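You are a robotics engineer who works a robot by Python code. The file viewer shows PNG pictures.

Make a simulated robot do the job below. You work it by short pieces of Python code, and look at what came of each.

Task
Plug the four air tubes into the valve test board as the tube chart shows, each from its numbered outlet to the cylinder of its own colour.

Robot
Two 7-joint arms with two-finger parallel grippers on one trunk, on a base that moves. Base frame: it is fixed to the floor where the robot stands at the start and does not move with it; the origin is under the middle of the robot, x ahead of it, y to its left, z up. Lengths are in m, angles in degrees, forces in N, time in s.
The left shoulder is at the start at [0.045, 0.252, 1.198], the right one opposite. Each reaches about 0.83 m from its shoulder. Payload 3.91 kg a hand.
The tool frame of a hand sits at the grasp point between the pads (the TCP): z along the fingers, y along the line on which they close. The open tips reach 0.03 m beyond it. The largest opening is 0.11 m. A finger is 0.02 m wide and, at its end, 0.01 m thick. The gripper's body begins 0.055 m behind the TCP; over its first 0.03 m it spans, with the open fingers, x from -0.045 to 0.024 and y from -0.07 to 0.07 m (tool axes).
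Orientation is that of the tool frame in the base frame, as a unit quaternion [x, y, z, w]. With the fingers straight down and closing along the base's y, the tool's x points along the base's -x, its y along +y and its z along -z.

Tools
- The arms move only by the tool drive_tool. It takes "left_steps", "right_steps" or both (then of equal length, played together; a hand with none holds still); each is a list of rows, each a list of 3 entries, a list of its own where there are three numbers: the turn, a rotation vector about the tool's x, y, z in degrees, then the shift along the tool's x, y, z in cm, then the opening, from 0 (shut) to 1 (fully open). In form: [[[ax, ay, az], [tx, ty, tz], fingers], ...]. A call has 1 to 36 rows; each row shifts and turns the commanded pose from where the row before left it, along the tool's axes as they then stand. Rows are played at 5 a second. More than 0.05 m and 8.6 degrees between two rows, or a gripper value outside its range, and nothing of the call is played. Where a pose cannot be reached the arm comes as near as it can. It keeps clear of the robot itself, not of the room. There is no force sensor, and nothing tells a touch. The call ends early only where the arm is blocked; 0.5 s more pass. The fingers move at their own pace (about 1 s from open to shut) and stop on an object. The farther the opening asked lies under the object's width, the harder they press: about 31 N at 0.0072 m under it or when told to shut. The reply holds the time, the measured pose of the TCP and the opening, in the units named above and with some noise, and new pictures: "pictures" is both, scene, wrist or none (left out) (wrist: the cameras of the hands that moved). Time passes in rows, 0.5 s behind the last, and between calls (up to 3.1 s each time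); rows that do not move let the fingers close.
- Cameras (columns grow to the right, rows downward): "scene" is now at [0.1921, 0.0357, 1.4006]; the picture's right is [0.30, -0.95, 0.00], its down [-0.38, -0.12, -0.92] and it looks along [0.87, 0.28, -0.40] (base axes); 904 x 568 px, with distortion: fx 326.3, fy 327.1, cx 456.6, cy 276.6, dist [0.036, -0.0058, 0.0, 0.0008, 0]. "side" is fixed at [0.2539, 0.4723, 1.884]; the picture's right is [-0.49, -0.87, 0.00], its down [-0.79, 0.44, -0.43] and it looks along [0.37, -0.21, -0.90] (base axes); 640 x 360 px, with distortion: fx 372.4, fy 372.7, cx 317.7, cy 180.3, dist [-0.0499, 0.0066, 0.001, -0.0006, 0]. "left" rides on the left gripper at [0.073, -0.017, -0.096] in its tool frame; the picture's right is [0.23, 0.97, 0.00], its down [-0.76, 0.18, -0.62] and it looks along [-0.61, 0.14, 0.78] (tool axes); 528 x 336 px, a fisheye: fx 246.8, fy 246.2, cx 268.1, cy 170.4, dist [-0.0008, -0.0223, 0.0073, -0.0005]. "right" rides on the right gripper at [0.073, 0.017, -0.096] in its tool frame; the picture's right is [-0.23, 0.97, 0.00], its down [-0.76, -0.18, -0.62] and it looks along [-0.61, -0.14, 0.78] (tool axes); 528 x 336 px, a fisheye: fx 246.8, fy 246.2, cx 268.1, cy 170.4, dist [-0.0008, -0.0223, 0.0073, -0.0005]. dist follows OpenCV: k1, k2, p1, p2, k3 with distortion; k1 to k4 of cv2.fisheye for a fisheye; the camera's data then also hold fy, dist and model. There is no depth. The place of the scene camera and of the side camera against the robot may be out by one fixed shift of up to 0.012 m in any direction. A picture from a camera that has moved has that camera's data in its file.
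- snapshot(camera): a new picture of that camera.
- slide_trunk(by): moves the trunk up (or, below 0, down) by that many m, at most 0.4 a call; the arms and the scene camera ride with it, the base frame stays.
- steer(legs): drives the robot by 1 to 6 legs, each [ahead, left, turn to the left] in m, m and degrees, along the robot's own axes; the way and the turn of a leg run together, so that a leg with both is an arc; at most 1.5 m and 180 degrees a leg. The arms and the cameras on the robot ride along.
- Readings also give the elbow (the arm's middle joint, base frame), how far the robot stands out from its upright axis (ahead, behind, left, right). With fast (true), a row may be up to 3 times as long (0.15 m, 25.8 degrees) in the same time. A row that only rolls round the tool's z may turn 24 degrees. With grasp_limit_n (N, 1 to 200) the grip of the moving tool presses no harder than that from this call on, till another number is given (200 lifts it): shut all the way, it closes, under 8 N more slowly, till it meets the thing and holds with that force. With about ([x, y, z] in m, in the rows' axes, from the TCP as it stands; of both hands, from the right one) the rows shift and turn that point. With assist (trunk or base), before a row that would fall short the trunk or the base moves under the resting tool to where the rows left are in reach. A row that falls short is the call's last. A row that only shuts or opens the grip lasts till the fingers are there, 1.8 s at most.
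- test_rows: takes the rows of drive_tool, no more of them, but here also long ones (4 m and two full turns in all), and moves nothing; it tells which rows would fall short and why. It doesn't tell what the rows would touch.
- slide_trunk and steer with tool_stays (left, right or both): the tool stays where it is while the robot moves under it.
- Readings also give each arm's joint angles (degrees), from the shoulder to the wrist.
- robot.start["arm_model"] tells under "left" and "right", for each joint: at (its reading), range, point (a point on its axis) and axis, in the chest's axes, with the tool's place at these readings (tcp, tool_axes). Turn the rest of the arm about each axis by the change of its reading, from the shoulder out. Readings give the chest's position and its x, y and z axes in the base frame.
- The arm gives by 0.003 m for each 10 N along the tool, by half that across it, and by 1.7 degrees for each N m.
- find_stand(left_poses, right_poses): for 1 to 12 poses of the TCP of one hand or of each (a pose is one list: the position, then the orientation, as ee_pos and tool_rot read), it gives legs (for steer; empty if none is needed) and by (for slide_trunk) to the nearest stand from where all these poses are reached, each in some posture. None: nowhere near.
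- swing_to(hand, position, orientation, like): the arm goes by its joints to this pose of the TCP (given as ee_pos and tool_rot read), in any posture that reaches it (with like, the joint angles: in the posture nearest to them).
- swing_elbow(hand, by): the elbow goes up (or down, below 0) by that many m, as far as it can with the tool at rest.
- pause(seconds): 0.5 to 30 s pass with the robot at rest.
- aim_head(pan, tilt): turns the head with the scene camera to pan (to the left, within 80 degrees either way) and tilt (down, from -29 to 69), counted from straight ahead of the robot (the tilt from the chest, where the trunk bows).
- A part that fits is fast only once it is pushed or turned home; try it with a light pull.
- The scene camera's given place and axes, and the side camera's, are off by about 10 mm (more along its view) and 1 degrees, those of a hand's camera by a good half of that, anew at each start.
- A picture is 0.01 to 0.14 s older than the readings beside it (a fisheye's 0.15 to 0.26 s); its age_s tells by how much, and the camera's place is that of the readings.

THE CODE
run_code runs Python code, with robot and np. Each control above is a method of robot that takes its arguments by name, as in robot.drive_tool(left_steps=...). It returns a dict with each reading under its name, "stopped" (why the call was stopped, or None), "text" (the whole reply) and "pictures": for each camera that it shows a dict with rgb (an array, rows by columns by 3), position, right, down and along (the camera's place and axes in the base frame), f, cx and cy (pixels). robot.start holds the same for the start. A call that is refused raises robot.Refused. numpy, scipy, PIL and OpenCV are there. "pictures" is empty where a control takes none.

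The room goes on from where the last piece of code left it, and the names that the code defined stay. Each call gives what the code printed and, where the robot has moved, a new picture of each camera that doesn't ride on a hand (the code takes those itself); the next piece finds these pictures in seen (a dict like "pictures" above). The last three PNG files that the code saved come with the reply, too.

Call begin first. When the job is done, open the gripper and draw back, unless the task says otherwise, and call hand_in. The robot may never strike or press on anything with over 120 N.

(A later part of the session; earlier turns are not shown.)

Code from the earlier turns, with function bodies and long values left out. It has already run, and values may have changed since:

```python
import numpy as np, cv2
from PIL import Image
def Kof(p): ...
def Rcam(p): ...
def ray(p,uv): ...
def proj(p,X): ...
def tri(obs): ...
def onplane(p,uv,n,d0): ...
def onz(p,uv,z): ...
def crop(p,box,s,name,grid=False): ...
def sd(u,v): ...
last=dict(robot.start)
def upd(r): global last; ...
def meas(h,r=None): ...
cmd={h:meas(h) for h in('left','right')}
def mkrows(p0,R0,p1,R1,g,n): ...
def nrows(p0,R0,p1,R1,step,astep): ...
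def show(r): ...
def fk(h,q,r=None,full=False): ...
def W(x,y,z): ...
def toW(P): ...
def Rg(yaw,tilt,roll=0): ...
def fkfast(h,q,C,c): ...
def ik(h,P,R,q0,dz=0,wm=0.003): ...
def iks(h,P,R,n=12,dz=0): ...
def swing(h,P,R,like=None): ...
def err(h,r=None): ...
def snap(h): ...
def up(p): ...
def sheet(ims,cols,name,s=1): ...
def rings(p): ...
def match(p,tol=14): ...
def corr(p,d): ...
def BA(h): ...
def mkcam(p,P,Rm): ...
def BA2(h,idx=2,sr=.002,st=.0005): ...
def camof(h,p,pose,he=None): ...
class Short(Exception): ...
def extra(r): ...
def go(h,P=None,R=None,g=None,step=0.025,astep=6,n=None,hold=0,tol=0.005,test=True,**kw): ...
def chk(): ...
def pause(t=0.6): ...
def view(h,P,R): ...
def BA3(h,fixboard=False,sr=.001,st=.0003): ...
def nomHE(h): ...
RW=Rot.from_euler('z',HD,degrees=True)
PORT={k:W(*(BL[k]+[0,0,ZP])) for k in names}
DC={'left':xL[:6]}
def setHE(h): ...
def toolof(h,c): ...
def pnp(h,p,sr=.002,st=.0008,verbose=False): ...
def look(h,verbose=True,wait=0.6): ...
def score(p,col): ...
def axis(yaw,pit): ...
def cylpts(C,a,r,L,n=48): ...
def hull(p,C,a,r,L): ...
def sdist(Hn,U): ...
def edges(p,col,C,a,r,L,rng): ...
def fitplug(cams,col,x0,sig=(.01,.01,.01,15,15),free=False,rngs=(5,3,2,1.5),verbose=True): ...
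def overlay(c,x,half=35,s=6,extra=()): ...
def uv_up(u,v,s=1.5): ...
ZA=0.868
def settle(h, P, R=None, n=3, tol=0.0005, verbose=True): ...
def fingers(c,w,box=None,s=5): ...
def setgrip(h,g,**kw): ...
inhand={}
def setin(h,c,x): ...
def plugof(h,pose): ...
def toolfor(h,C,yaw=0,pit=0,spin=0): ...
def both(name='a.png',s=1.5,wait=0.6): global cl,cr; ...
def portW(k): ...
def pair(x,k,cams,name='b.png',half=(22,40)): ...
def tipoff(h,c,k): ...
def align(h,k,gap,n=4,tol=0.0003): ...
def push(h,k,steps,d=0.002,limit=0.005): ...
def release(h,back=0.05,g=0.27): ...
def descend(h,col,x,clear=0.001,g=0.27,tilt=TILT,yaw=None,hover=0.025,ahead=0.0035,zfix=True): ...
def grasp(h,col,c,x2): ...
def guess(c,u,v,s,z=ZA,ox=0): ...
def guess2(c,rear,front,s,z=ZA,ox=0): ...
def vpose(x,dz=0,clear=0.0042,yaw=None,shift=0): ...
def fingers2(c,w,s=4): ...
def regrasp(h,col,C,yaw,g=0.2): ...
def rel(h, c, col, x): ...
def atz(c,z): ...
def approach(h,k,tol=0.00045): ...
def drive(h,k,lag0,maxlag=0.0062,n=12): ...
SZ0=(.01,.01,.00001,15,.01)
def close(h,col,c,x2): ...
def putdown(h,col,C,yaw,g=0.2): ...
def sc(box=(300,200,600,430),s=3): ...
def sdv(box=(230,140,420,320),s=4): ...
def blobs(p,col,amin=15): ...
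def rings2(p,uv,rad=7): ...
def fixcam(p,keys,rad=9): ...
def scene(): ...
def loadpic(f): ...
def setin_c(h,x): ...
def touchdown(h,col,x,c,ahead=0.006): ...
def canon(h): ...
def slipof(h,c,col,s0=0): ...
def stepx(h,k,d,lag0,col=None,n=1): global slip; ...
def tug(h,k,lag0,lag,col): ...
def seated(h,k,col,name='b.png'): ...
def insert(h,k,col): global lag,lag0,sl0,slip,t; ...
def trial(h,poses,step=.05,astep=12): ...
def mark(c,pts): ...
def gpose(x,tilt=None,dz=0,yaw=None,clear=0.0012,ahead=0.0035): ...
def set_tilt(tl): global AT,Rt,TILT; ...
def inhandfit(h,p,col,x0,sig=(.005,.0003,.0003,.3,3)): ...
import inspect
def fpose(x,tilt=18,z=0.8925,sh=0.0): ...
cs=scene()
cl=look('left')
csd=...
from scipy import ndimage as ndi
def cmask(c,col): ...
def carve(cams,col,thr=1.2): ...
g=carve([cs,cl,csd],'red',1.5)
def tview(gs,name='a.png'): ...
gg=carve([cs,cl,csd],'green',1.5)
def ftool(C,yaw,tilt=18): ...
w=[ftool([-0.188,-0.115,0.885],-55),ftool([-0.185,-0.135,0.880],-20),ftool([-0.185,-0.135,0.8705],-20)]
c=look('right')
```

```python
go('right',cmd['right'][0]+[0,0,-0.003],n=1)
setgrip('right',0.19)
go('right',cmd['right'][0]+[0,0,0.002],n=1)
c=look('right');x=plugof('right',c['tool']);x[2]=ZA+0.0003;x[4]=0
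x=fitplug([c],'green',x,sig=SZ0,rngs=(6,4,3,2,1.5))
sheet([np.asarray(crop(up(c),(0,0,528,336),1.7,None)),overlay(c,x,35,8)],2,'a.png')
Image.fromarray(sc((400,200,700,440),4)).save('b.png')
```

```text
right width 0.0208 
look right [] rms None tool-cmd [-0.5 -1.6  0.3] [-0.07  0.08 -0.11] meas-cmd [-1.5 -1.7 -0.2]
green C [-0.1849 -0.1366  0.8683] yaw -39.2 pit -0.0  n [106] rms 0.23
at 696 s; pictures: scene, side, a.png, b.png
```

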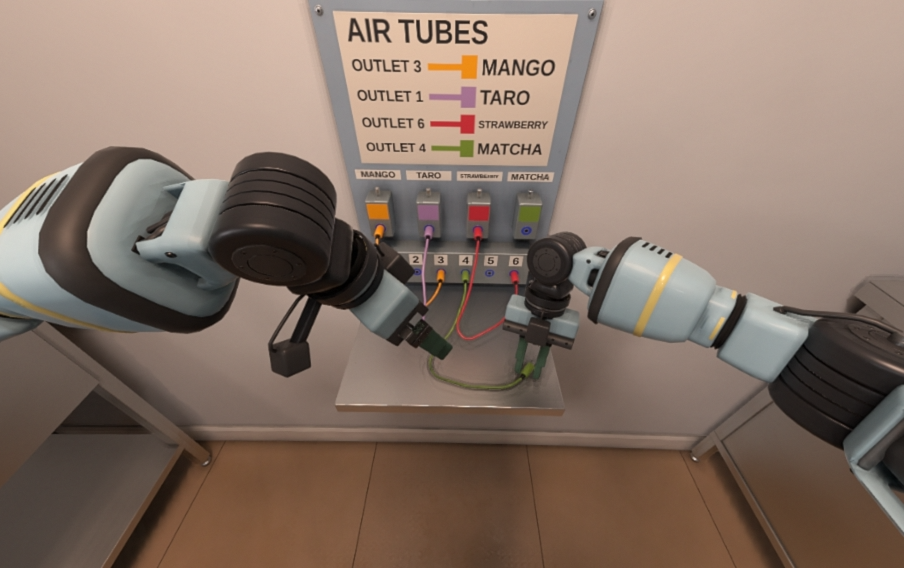

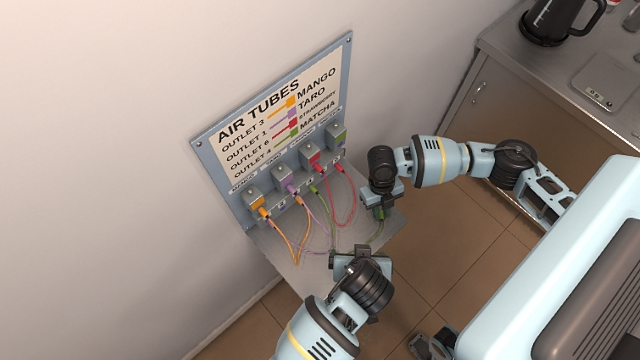

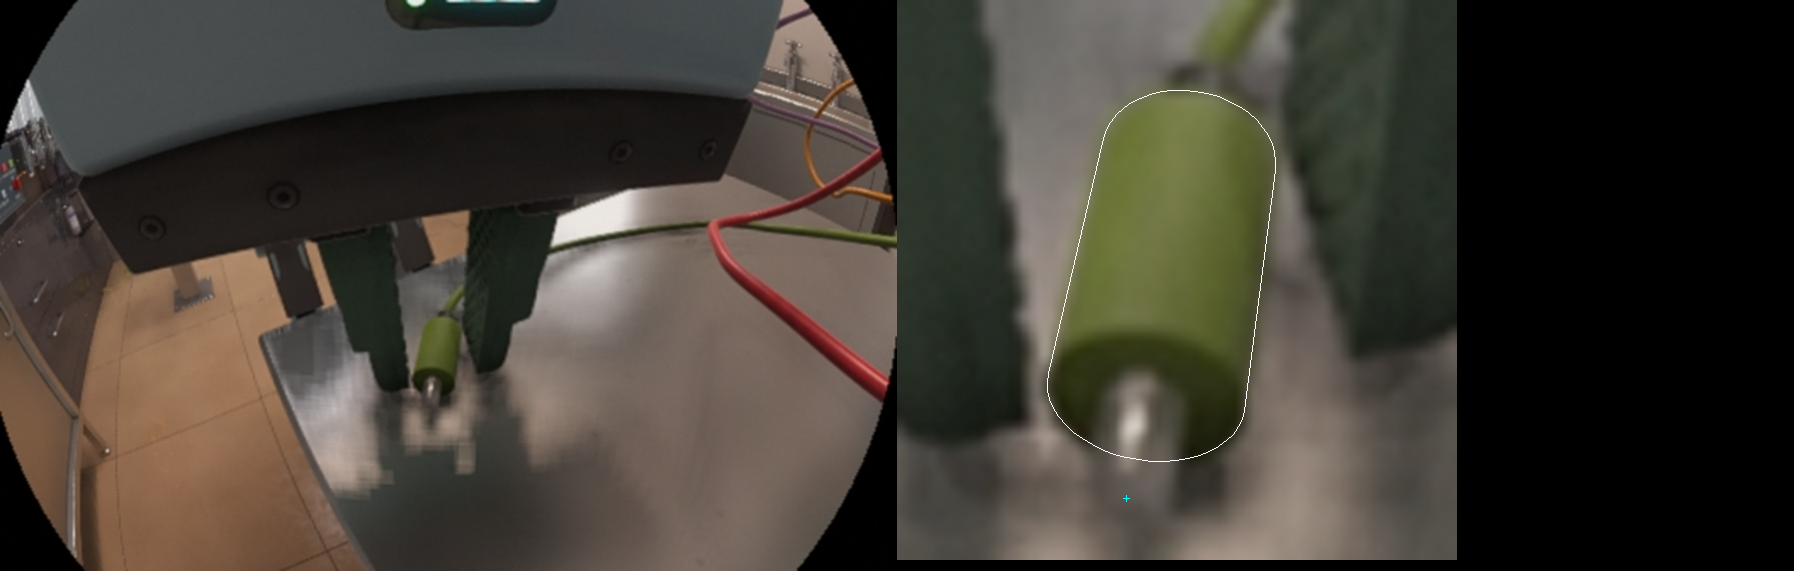

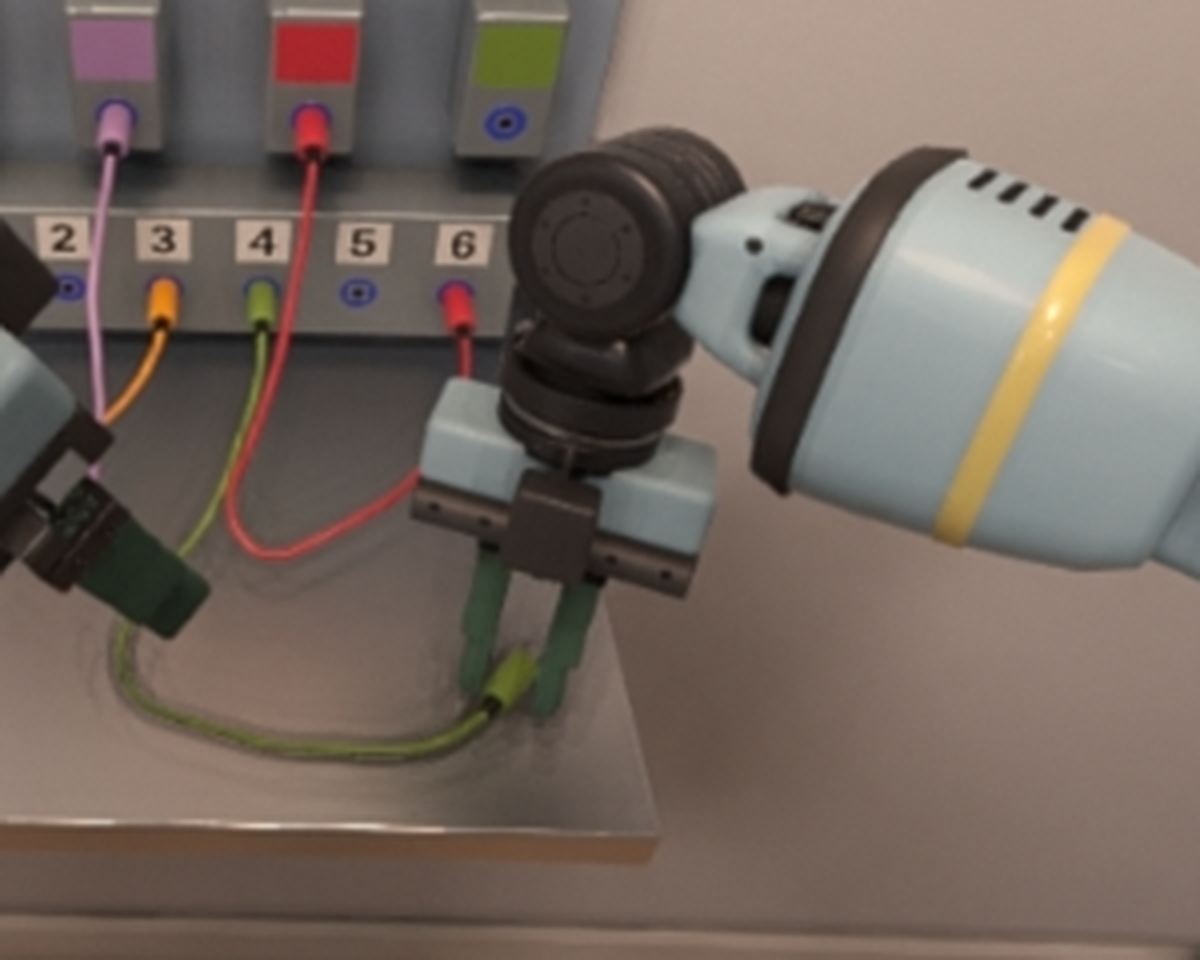

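```python
ims=[]
for g_ in (0.23,0.27,0.32):
    setgrip('right',g_)
    c=look('right',verbose=False)
    x=fitplug([c],'green',x,sig=SZ0,rngs=(7,5,3,2,1.5));ims.append(overlay(c,x,45,6))
sheet(ims,3,'a.png')
Image.fromarray(sc((400,200,700,440),4)).save('b.png')
```

```text
right width 0.025 
green C [-0.1815 -0.1385  0.8683] yaw -51.8 pit 0.0  n [111] rms 0.36
right width 0.0301 
green C [-0.1818 -0.1397  0.8683] yaw -62.6 pit 0.0  n [115] rms 0.35
right width 0.0349 
green C [-0.1837 -0.1396  0.8683] yaw -73.5 pit 0.0  n [119] rms 0.35
at 704 s; pictures: scene, side, a.png, b.png
```

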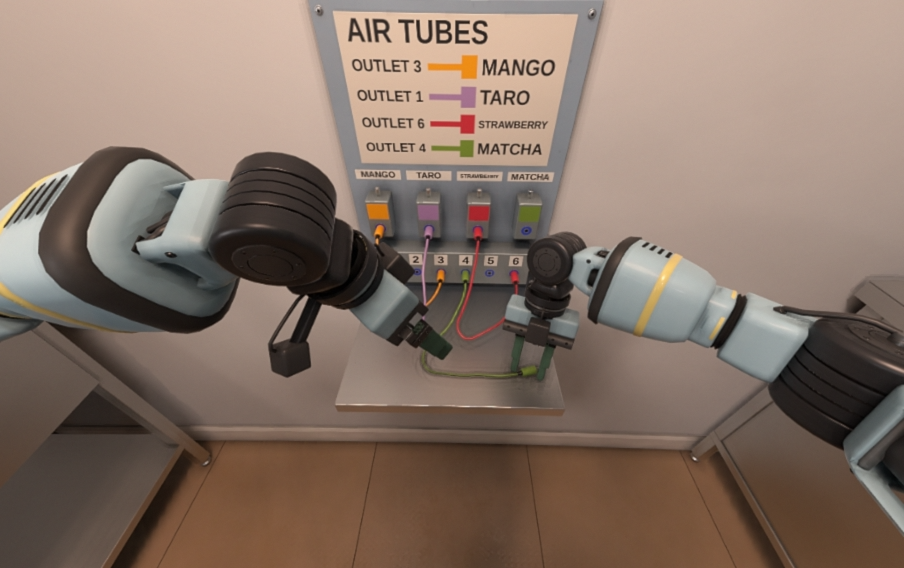

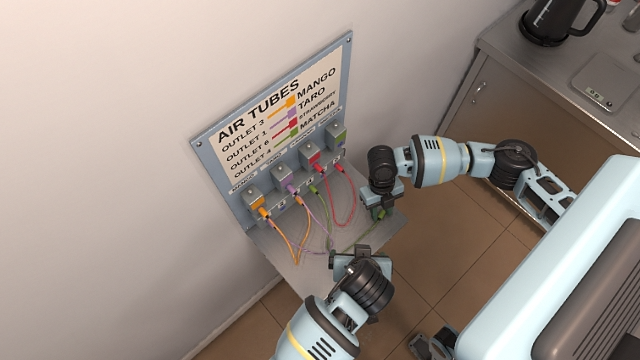

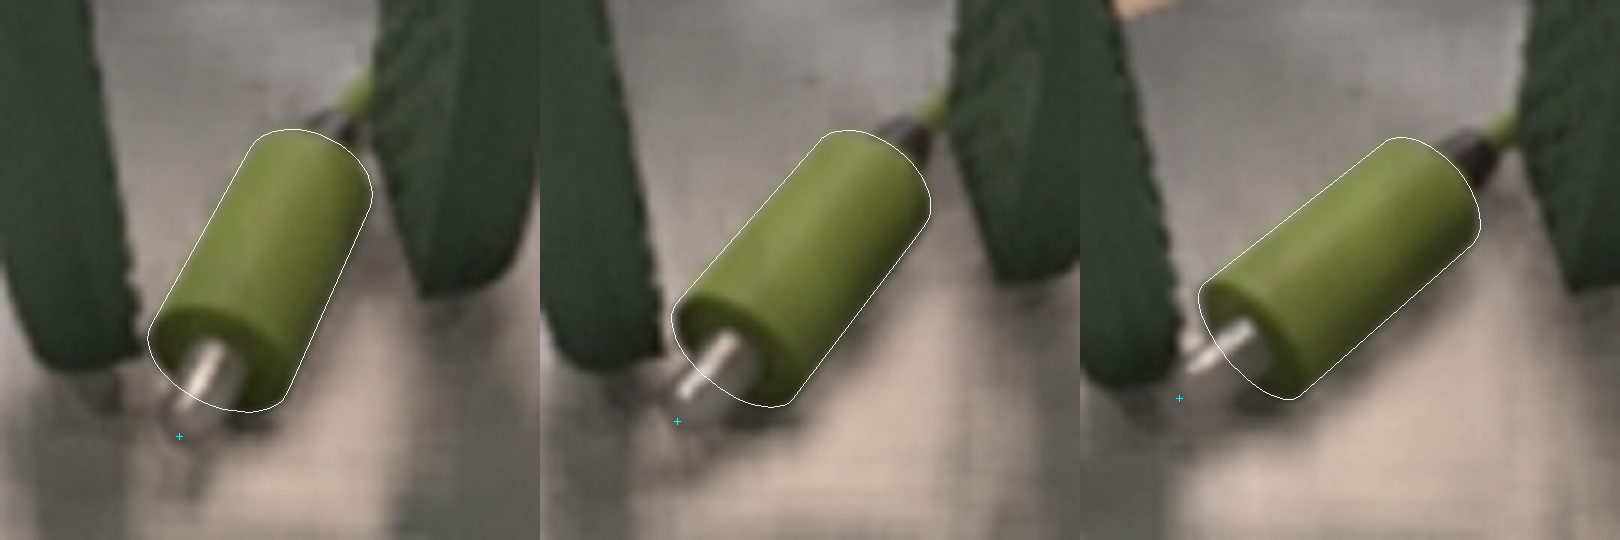

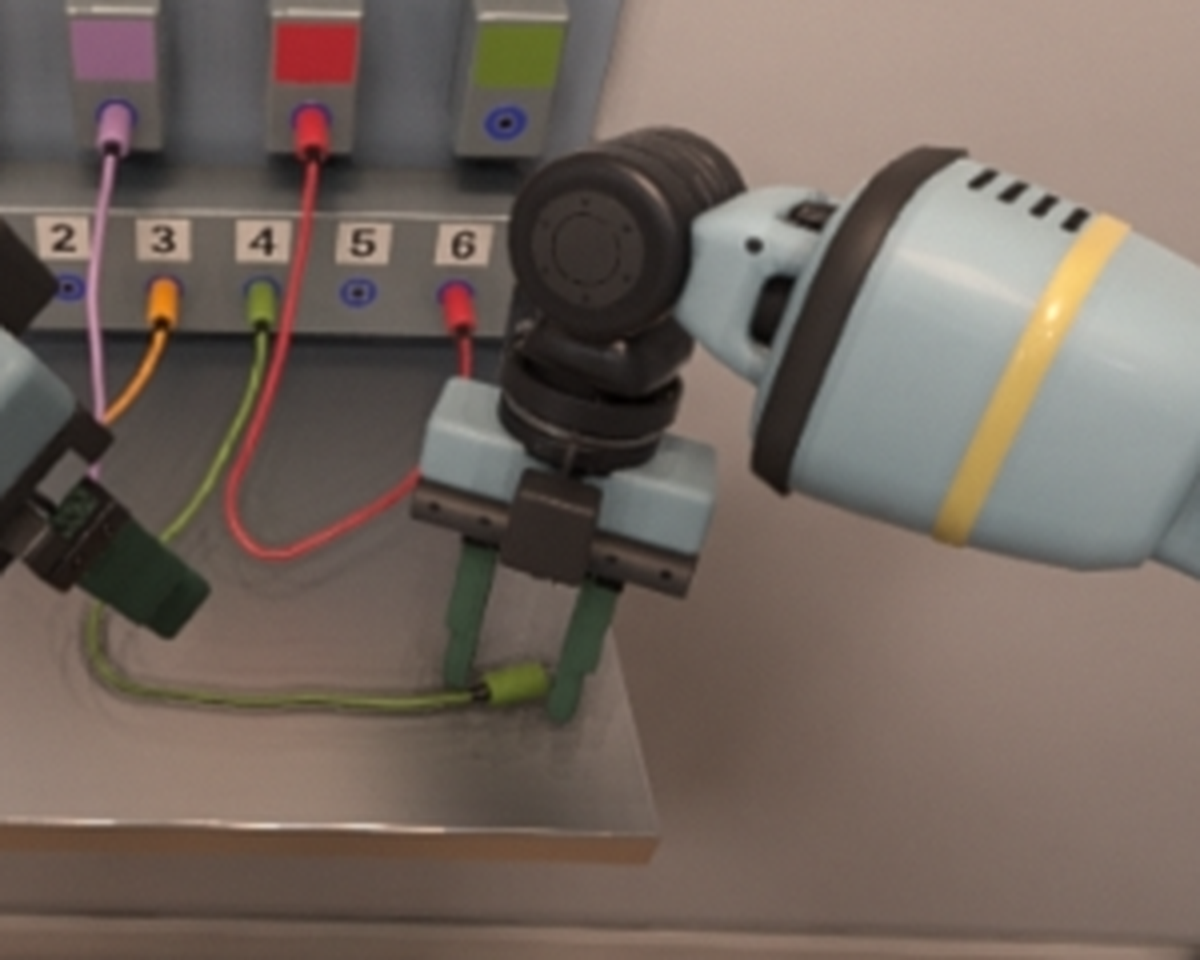

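```python
P,R=fpose([x[0],x[1],0,-80],z=cmd['right'][0][2]+0.0005)
go('right',P+RW.apply([0.001,0.001,0]),R,astep=4)
ims=[]
for i in range(2):
    c=look('right',verbose=False,wait=1.0)
    x=fitplug([c],'green',x,sig=SZ0,rngs=(9,7,5,3,2,1.5));ims.append(overlay(c,x,45,6))
sheet(ims,3,'a.png')
Image.fromarray(sc((400,200,700,440),4)).save('b.png')
print([j['range'] for j in robot.start['arm_model']['right']['joints']] if 'joints' in robot.start['arm_model']['right'] else robot.start['arm_model']['right'])
print(last['right_joint angles'])
```

```text
green C [-0.181  -0.1407  0.8683] yaw -85.2 pit 0.0  n [107] rms 0.28
green C [-0.181  -0.1408  0.8683] yaw -85.2 pit 0.0  n [107] rms 0.26
{'at': [138.98, -0.73, -63.06, 87.97, 121.05, -114.03, 102.57], 'range': [[-66.0, 170.0], [-23.0, 147.0], [-147.0, 147.0], [2.0, 144.0], [-164.0, 164.0], [-115.0, 115.0], [-172.0, 172.0]], 'point': [[0.02, -0.182, 0.0], [0.02, -0.252, 0.0], [0.0855, -0.2507, 0.0753], [0.2279, -0.221, 0.2597], [0.2159, -0.134, 0.313], [0.1479, 0.0522, 0.3789], [0.1666, 0.0523, 0.3272]], 'axis': [[0.0, -1.0, 0.0], [0.7545, 0.0, -0.6563], [0.6562, 0.0127, 0.7545], [-0.6689, -0.453, 0.5894], [-0.3258, 0.8913, 0.3152], [0.9174, 0.2176, 0.3331], [0.3412, 0.0003, -0.94]], 'slides': [False, False, False, False, False, False, False], 'tcp': [0.2127, 0.0523, 0.2003], 'tool_axes': [[-0.94, 0.0001, -0.3412], [0.0, 1.0, 0.0003], [0.3412, 0.0003, -0.94]]}
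[88.1, 36.9, -79.3, 91.8, 85.9, -75.6, -48.1]
at 710 s; pictures: scene, side, a.png, b.png
```

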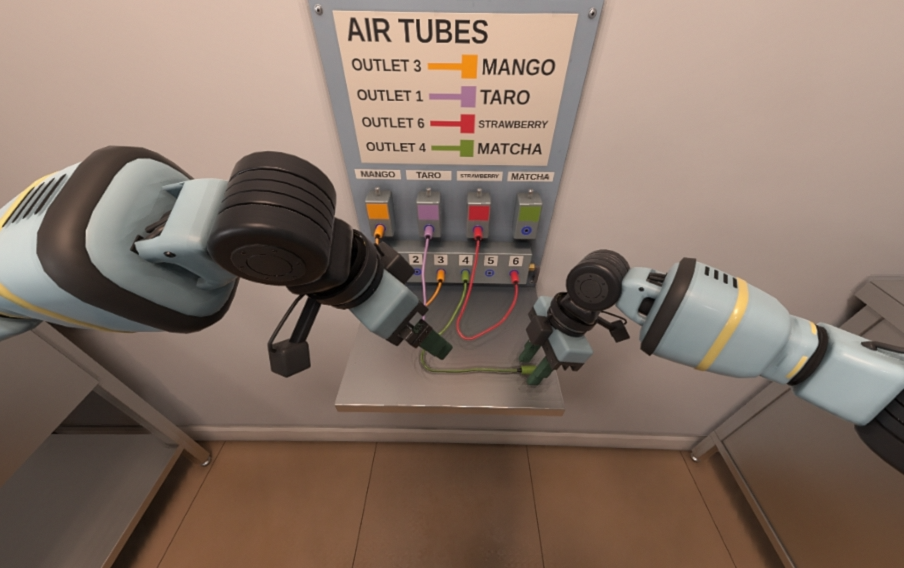

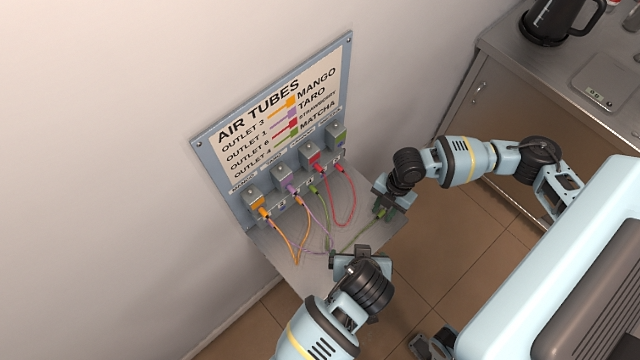

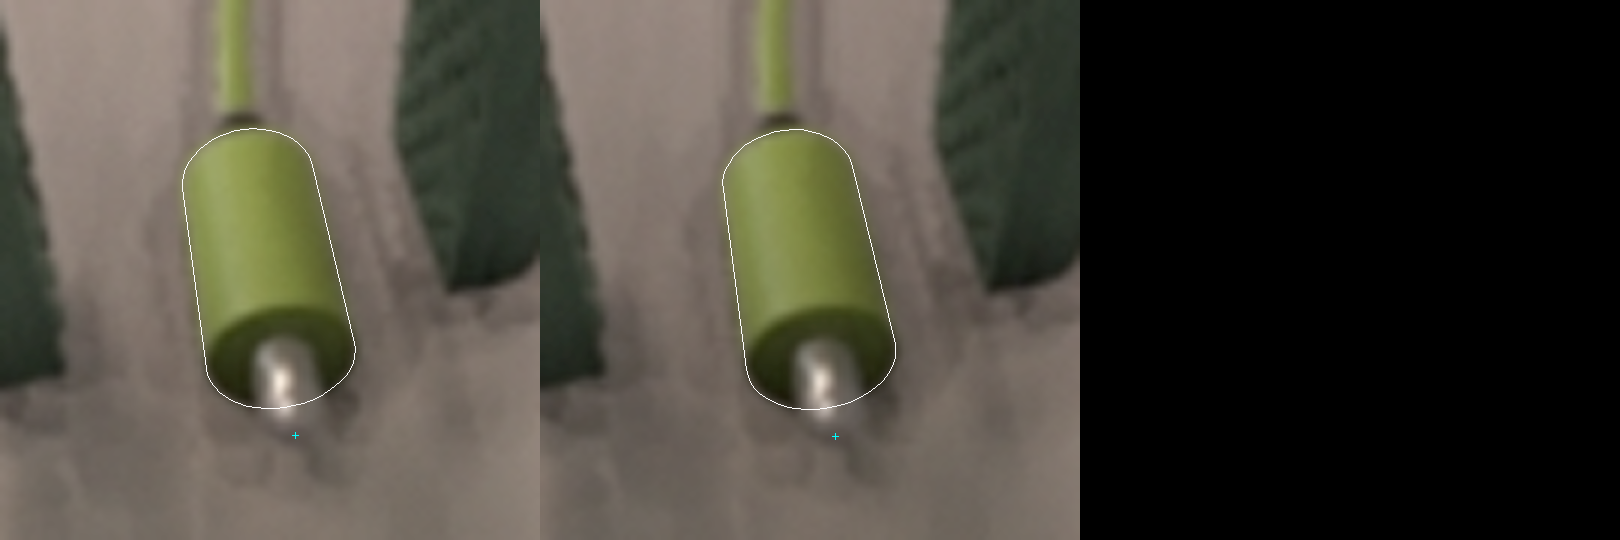

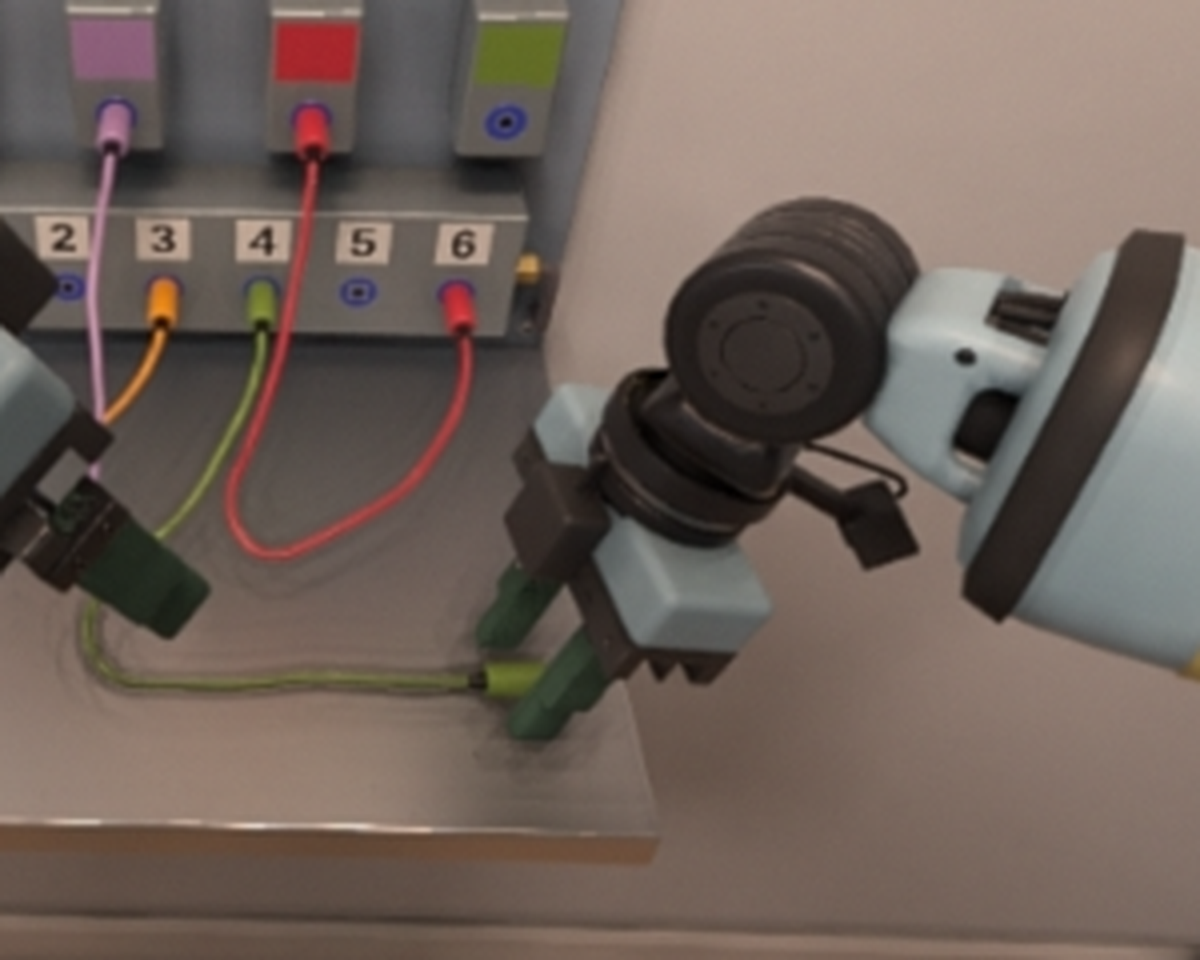

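```python
G2=x.copy()
go('right',cmd['right'][0]+[0,0,0.05],step=0.012,grasp_limit_n=200)
go('left',W(-0.29,0.24,1.10),Rg(-30,28),step=0.025)
set_tilt(20)
for yw in(-85,-75,-65):
    Ph,Rh=gpose(G2,20,dz=0.045,yaw=yw);Pg,Rg_=gpose(G2,20,yaw=yw)
    Pm,Rm=gpose(G2,15,dz=0.05,yaw=10)
    print(yw,trial('right',[(Pm,Rm),(Ph,Rh),(Pg,Rg_)]))
```

```text
{'left': np.float64(0.8918503555937327), 'right': np.float64(0.8918503555937327)}
-85 every row is in reach
-75 every row is in reach
-65 every row is in reach
at 713 s; pictures: scene, side
```

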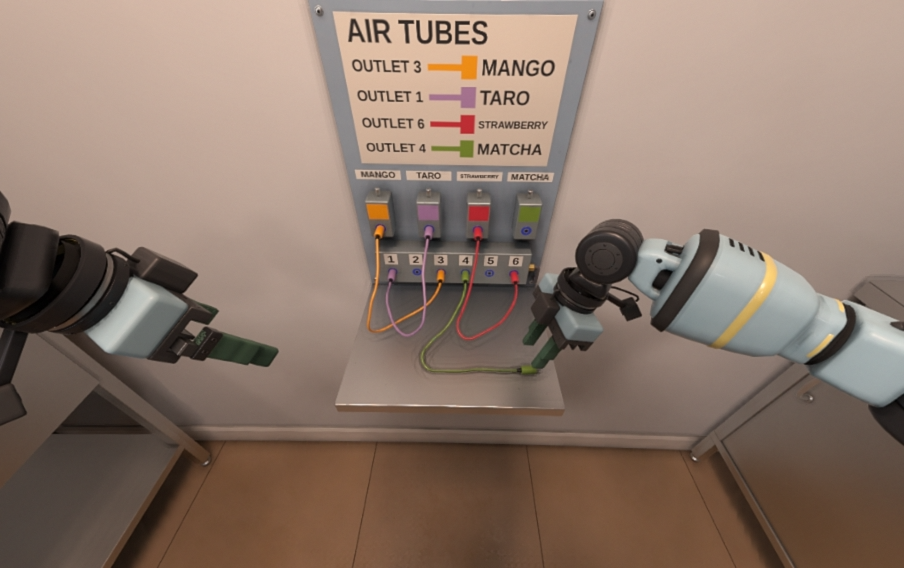

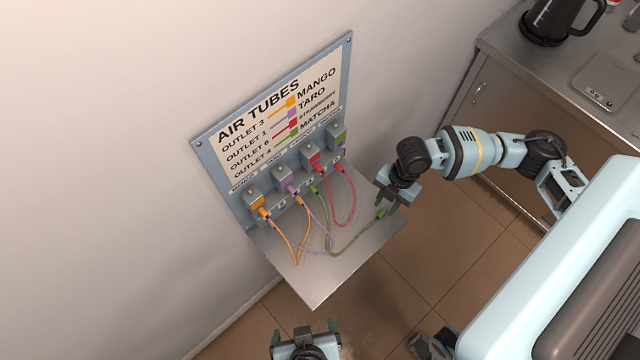

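```python
Pm,Rm=gpose(G2,15,dz=0.05,yaw=10)
go('right',Pm,Rm,g=0.27,astep=7)
Ph,Rh=gpose(G2,20,dz=0.028,yaw=-83,ahead=0.0045)
go('right',Ph+[0,0,0.02],Rh,astep=7)
go('right',Ph,Rh,step=0.01)
c=look('right');x=fitplug([c],'green',G2,sig=SZ0,rngs=(7,5,3,2,1.5))
print(last['right_joint angles'])
sheet([np.asarray(crop(up(c),(0,0,528,336),1.7,None)),overlay(c,x,35,8)],2,'a.png')
Image.fromarray(sc((400,200,700,440),4)).save('b.png')
```

```text
look right [] rms None tool-cmd [-0.5  0.5  0.6] [-0.14 -0.07  0.19] meas-cmd [-1.6  0.4 -0.4]
green C [-0.1808 -0.1393  0.8683] yaw -85.2 pit 0.0  n [89] rms 0.21
[97.7, 19.4, -89.9, 88.4, 69.2, -103.6, 151.9]
at 721 s; pictures: scene, side, a.png, b.png
```

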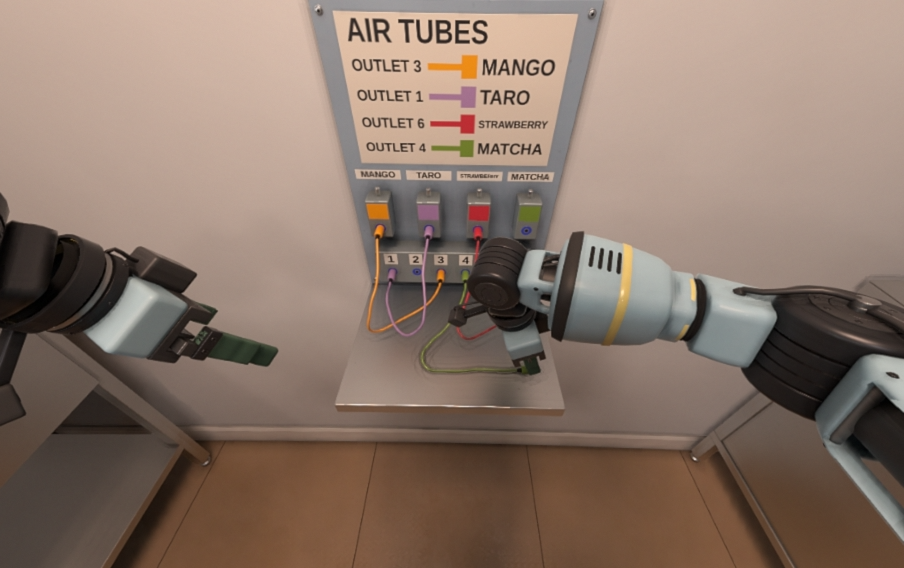

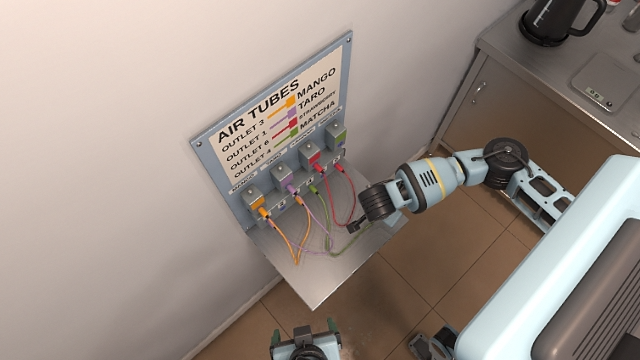

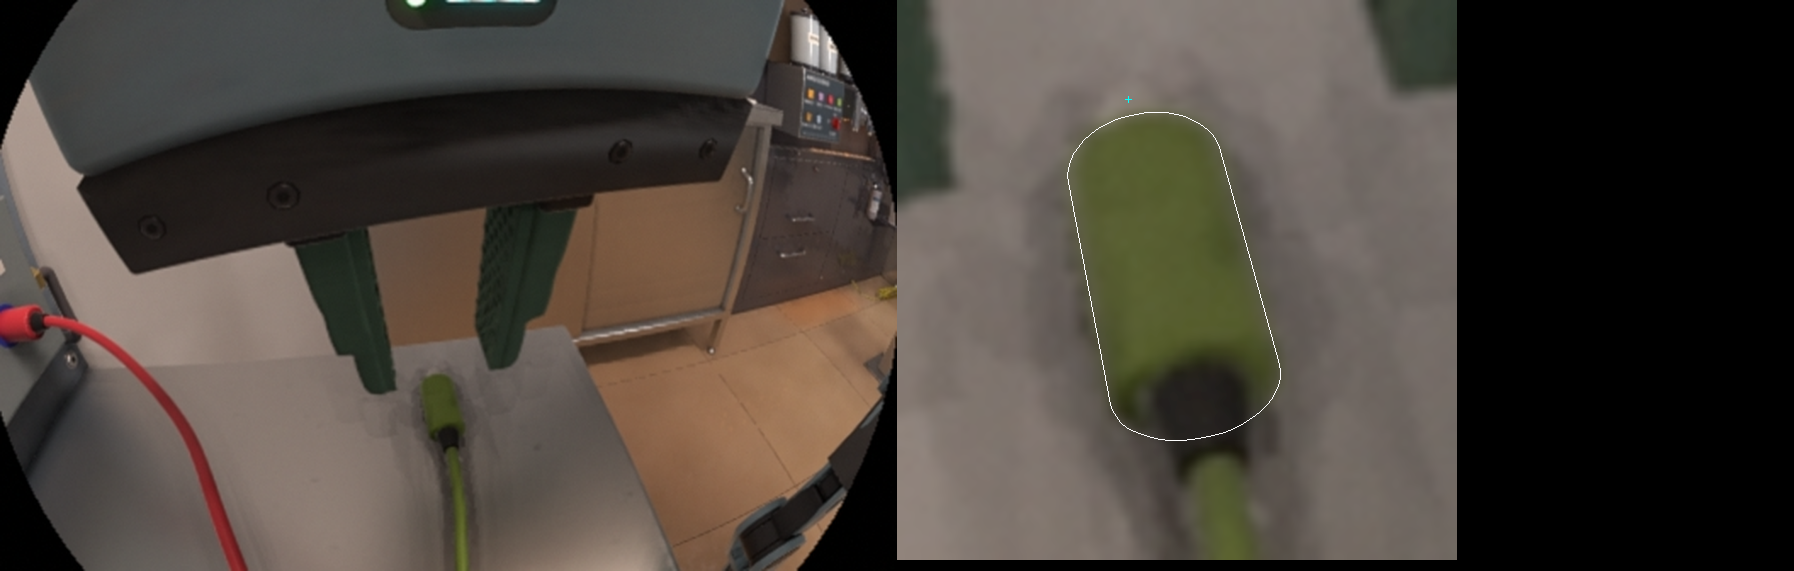

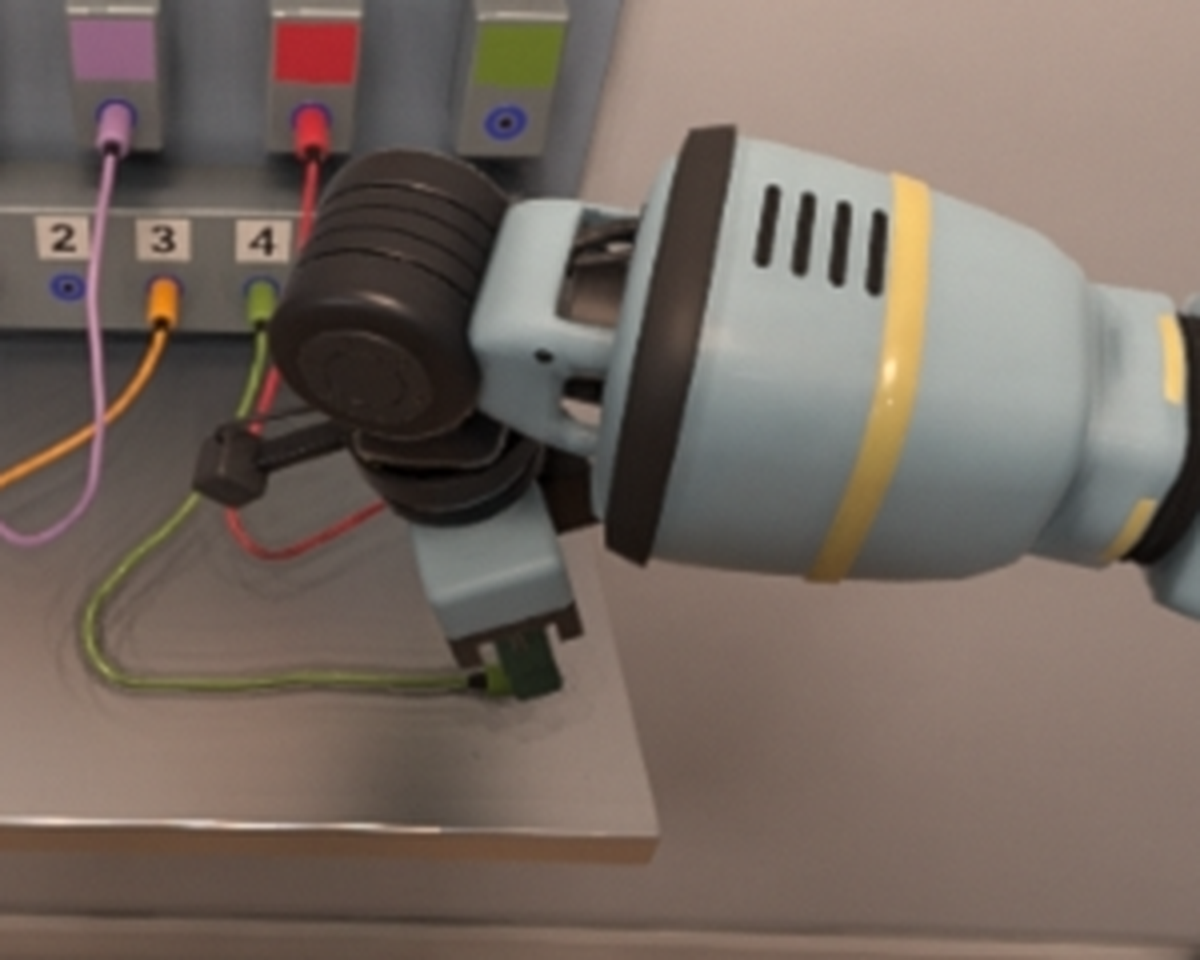

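```python
c,x2=touchdown('right','green',x,c,ahead=0.0045)
print(err('right'))
sheet([np.asarray(crop(up(c),(0,0,528,336),1.7,None)),overlay(c,x2,35,8)],2,'a.png')
```

```text
off [0.3 0.2 0. ] dyaw 0.1 z 0.8962
look right [] rms None tool-cmd [-2.1  1.1  1.1] [-0.19 -0.02 -0.09] meas-cmd [-1.6 -0.3  1.9]
green C [-0.1822 -0.1388  0.8683] yaw -85.3 pit -0.0  n [89] rms 0.22
inhand right [-2.95  0.25 26.18] [-0.939  0.001  0.345]
(array([-1.6, -0.3,  1.9]), array([-0.26,  0.1 , -0.03]))
at 725 s; pictures: scene, side, a.png
```

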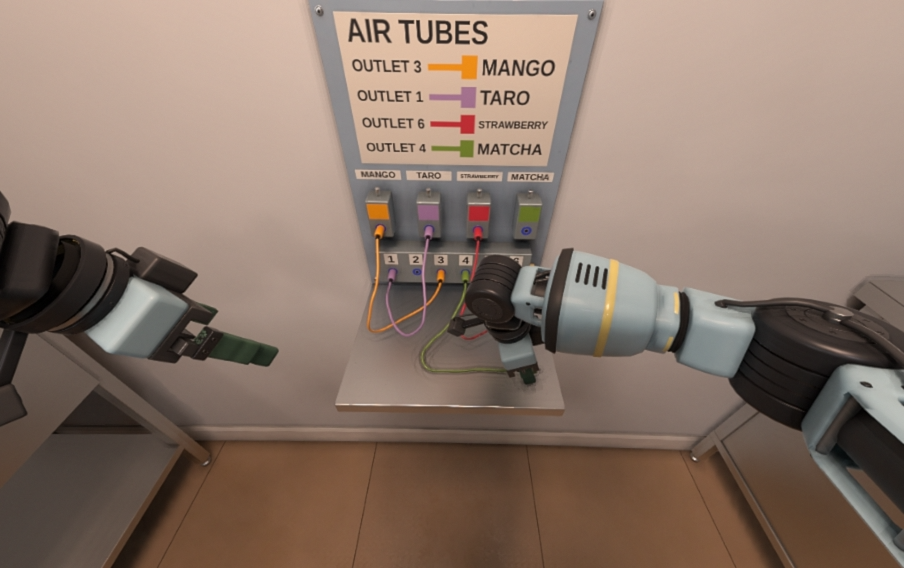

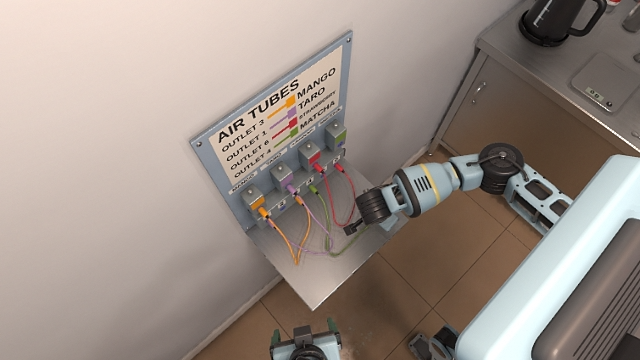

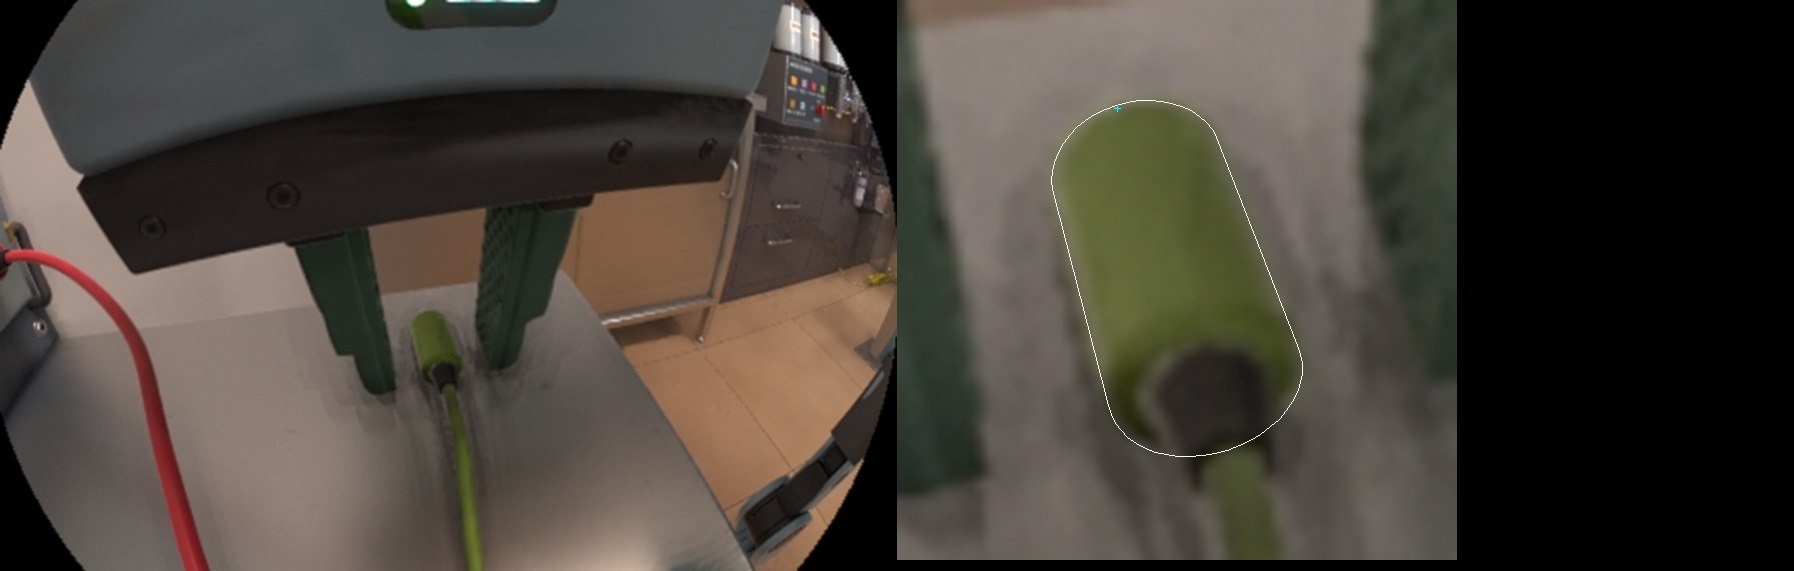

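```python
c1,x3=close('right','green',c,x2)
im0=overlay(c1,x3,35,8)
go('right',cmd['right'][0]+[0,0,0.03],step=0.006)
c=look('right');print(last['right_width'],canon('right'))
xi,_=inhandfit('right',c,'green',canon('right'));print(xi)
sheet([im0,overlay(c,plugof('right',c['tool']),35,8)],2,'a.png')
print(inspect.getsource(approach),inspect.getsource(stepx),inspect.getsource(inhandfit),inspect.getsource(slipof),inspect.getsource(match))
```

```text
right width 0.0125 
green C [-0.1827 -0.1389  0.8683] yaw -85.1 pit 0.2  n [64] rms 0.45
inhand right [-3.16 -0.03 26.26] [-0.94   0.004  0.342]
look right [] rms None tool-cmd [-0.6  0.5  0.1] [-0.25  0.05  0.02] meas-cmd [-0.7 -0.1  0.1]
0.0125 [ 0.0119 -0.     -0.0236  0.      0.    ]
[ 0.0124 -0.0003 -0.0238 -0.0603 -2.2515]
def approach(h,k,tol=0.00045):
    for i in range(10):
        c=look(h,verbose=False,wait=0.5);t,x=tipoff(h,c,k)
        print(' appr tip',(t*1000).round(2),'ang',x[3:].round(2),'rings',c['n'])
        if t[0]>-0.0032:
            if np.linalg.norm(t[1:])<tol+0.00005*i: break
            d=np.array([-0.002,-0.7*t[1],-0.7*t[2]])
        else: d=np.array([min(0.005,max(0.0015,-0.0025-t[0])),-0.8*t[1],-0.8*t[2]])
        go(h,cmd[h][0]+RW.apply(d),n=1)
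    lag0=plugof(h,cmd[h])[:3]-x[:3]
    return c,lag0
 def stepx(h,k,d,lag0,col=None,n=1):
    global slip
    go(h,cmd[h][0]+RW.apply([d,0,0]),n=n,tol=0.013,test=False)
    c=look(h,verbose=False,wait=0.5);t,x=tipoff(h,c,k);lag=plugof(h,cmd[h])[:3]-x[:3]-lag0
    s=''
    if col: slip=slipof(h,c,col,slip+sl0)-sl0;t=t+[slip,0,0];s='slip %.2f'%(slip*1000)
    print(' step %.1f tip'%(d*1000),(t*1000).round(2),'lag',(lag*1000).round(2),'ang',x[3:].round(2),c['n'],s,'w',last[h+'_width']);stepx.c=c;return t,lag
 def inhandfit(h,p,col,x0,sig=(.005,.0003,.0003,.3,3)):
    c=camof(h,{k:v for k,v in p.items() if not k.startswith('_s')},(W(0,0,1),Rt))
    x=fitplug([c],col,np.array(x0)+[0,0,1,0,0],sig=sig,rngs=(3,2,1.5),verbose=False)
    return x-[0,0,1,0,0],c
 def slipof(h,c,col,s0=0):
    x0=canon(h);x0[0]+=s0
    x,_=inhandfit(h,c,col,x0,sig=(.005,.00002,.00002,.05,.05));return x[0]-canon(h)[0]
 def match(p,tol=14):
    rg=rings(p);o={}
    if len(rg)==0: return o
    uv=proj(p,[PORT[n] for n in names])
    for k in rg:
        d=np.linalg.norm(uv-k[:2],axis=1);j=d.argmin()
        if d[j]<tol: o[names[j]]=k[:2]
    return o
at 728 s; pictures: scene, side, a.png
```

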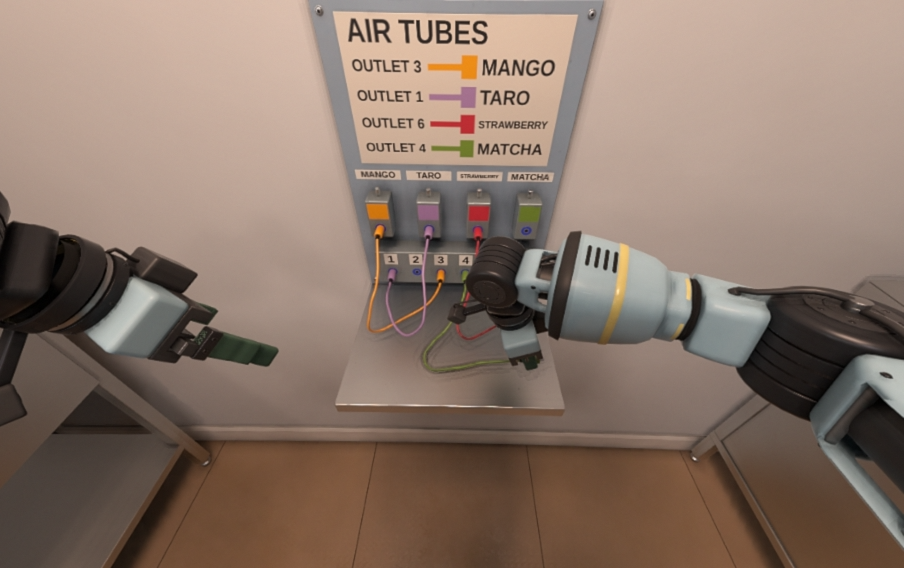

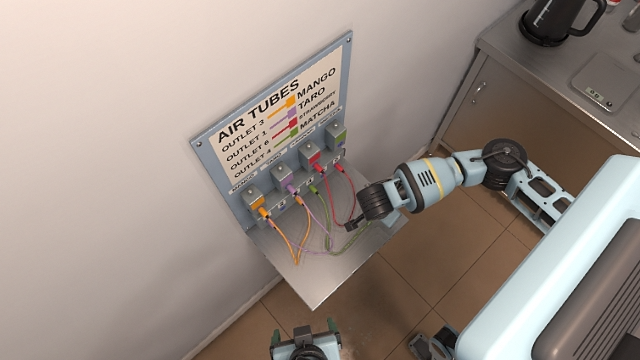

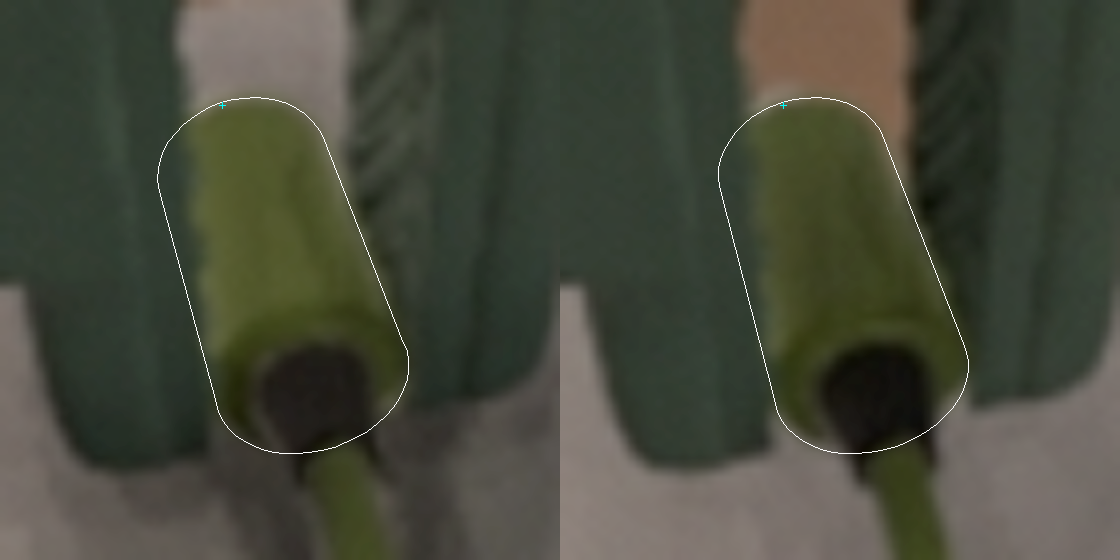

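```python
pw=portW('green')
w=[toolfor('right',[-0.19,-0.145,0.96],-50),toolfor('right',[-0.16,-0.145,1.02],-15),toolfor('right',[-0.10,pw[1],pw[2]],0),toolfor('right',pw+[-0.038,0,0],0),toolfor('right',pw+[-0.005,0,0],0)]
print(trial('right',w))
for P,R in w[:3]: go('right',P,R,step=0.012)
c=look('right');print(last['right_width'],last['right_joint angles'])
xi,_=inhandfit('right',c,'green',canon('right'));print(xi,canon('right'))
sheet([np.asarray(crop(up(c),(0,0,528,336),1.7,None)),overlay(c,plugof('right',c['tool']),35,8,extra=[PORT['green']])],2,'a.png')
Image.fromarray(sc((380,150,680,400),4)).save('b.png')
```

```text
every row is in reach
look right ['2'] rms 0.0 tool-cmd [-3.3 -0.7  1.4] [-0.21 -0.33 -0.09] meas-cmd [-3.9  0.1 -0.6]
0.0125 [112.3, 29.8, -85.7, 93.9, 74.1, -86.8, 64.3]
[ 0.0125 -0.0002 -0.0239  0.1328 -1.1757] [ 0.0119 -0.     -0.0236  0.      0.    ]
at 734 s; pictures: scene, side, a.png, b.png
```

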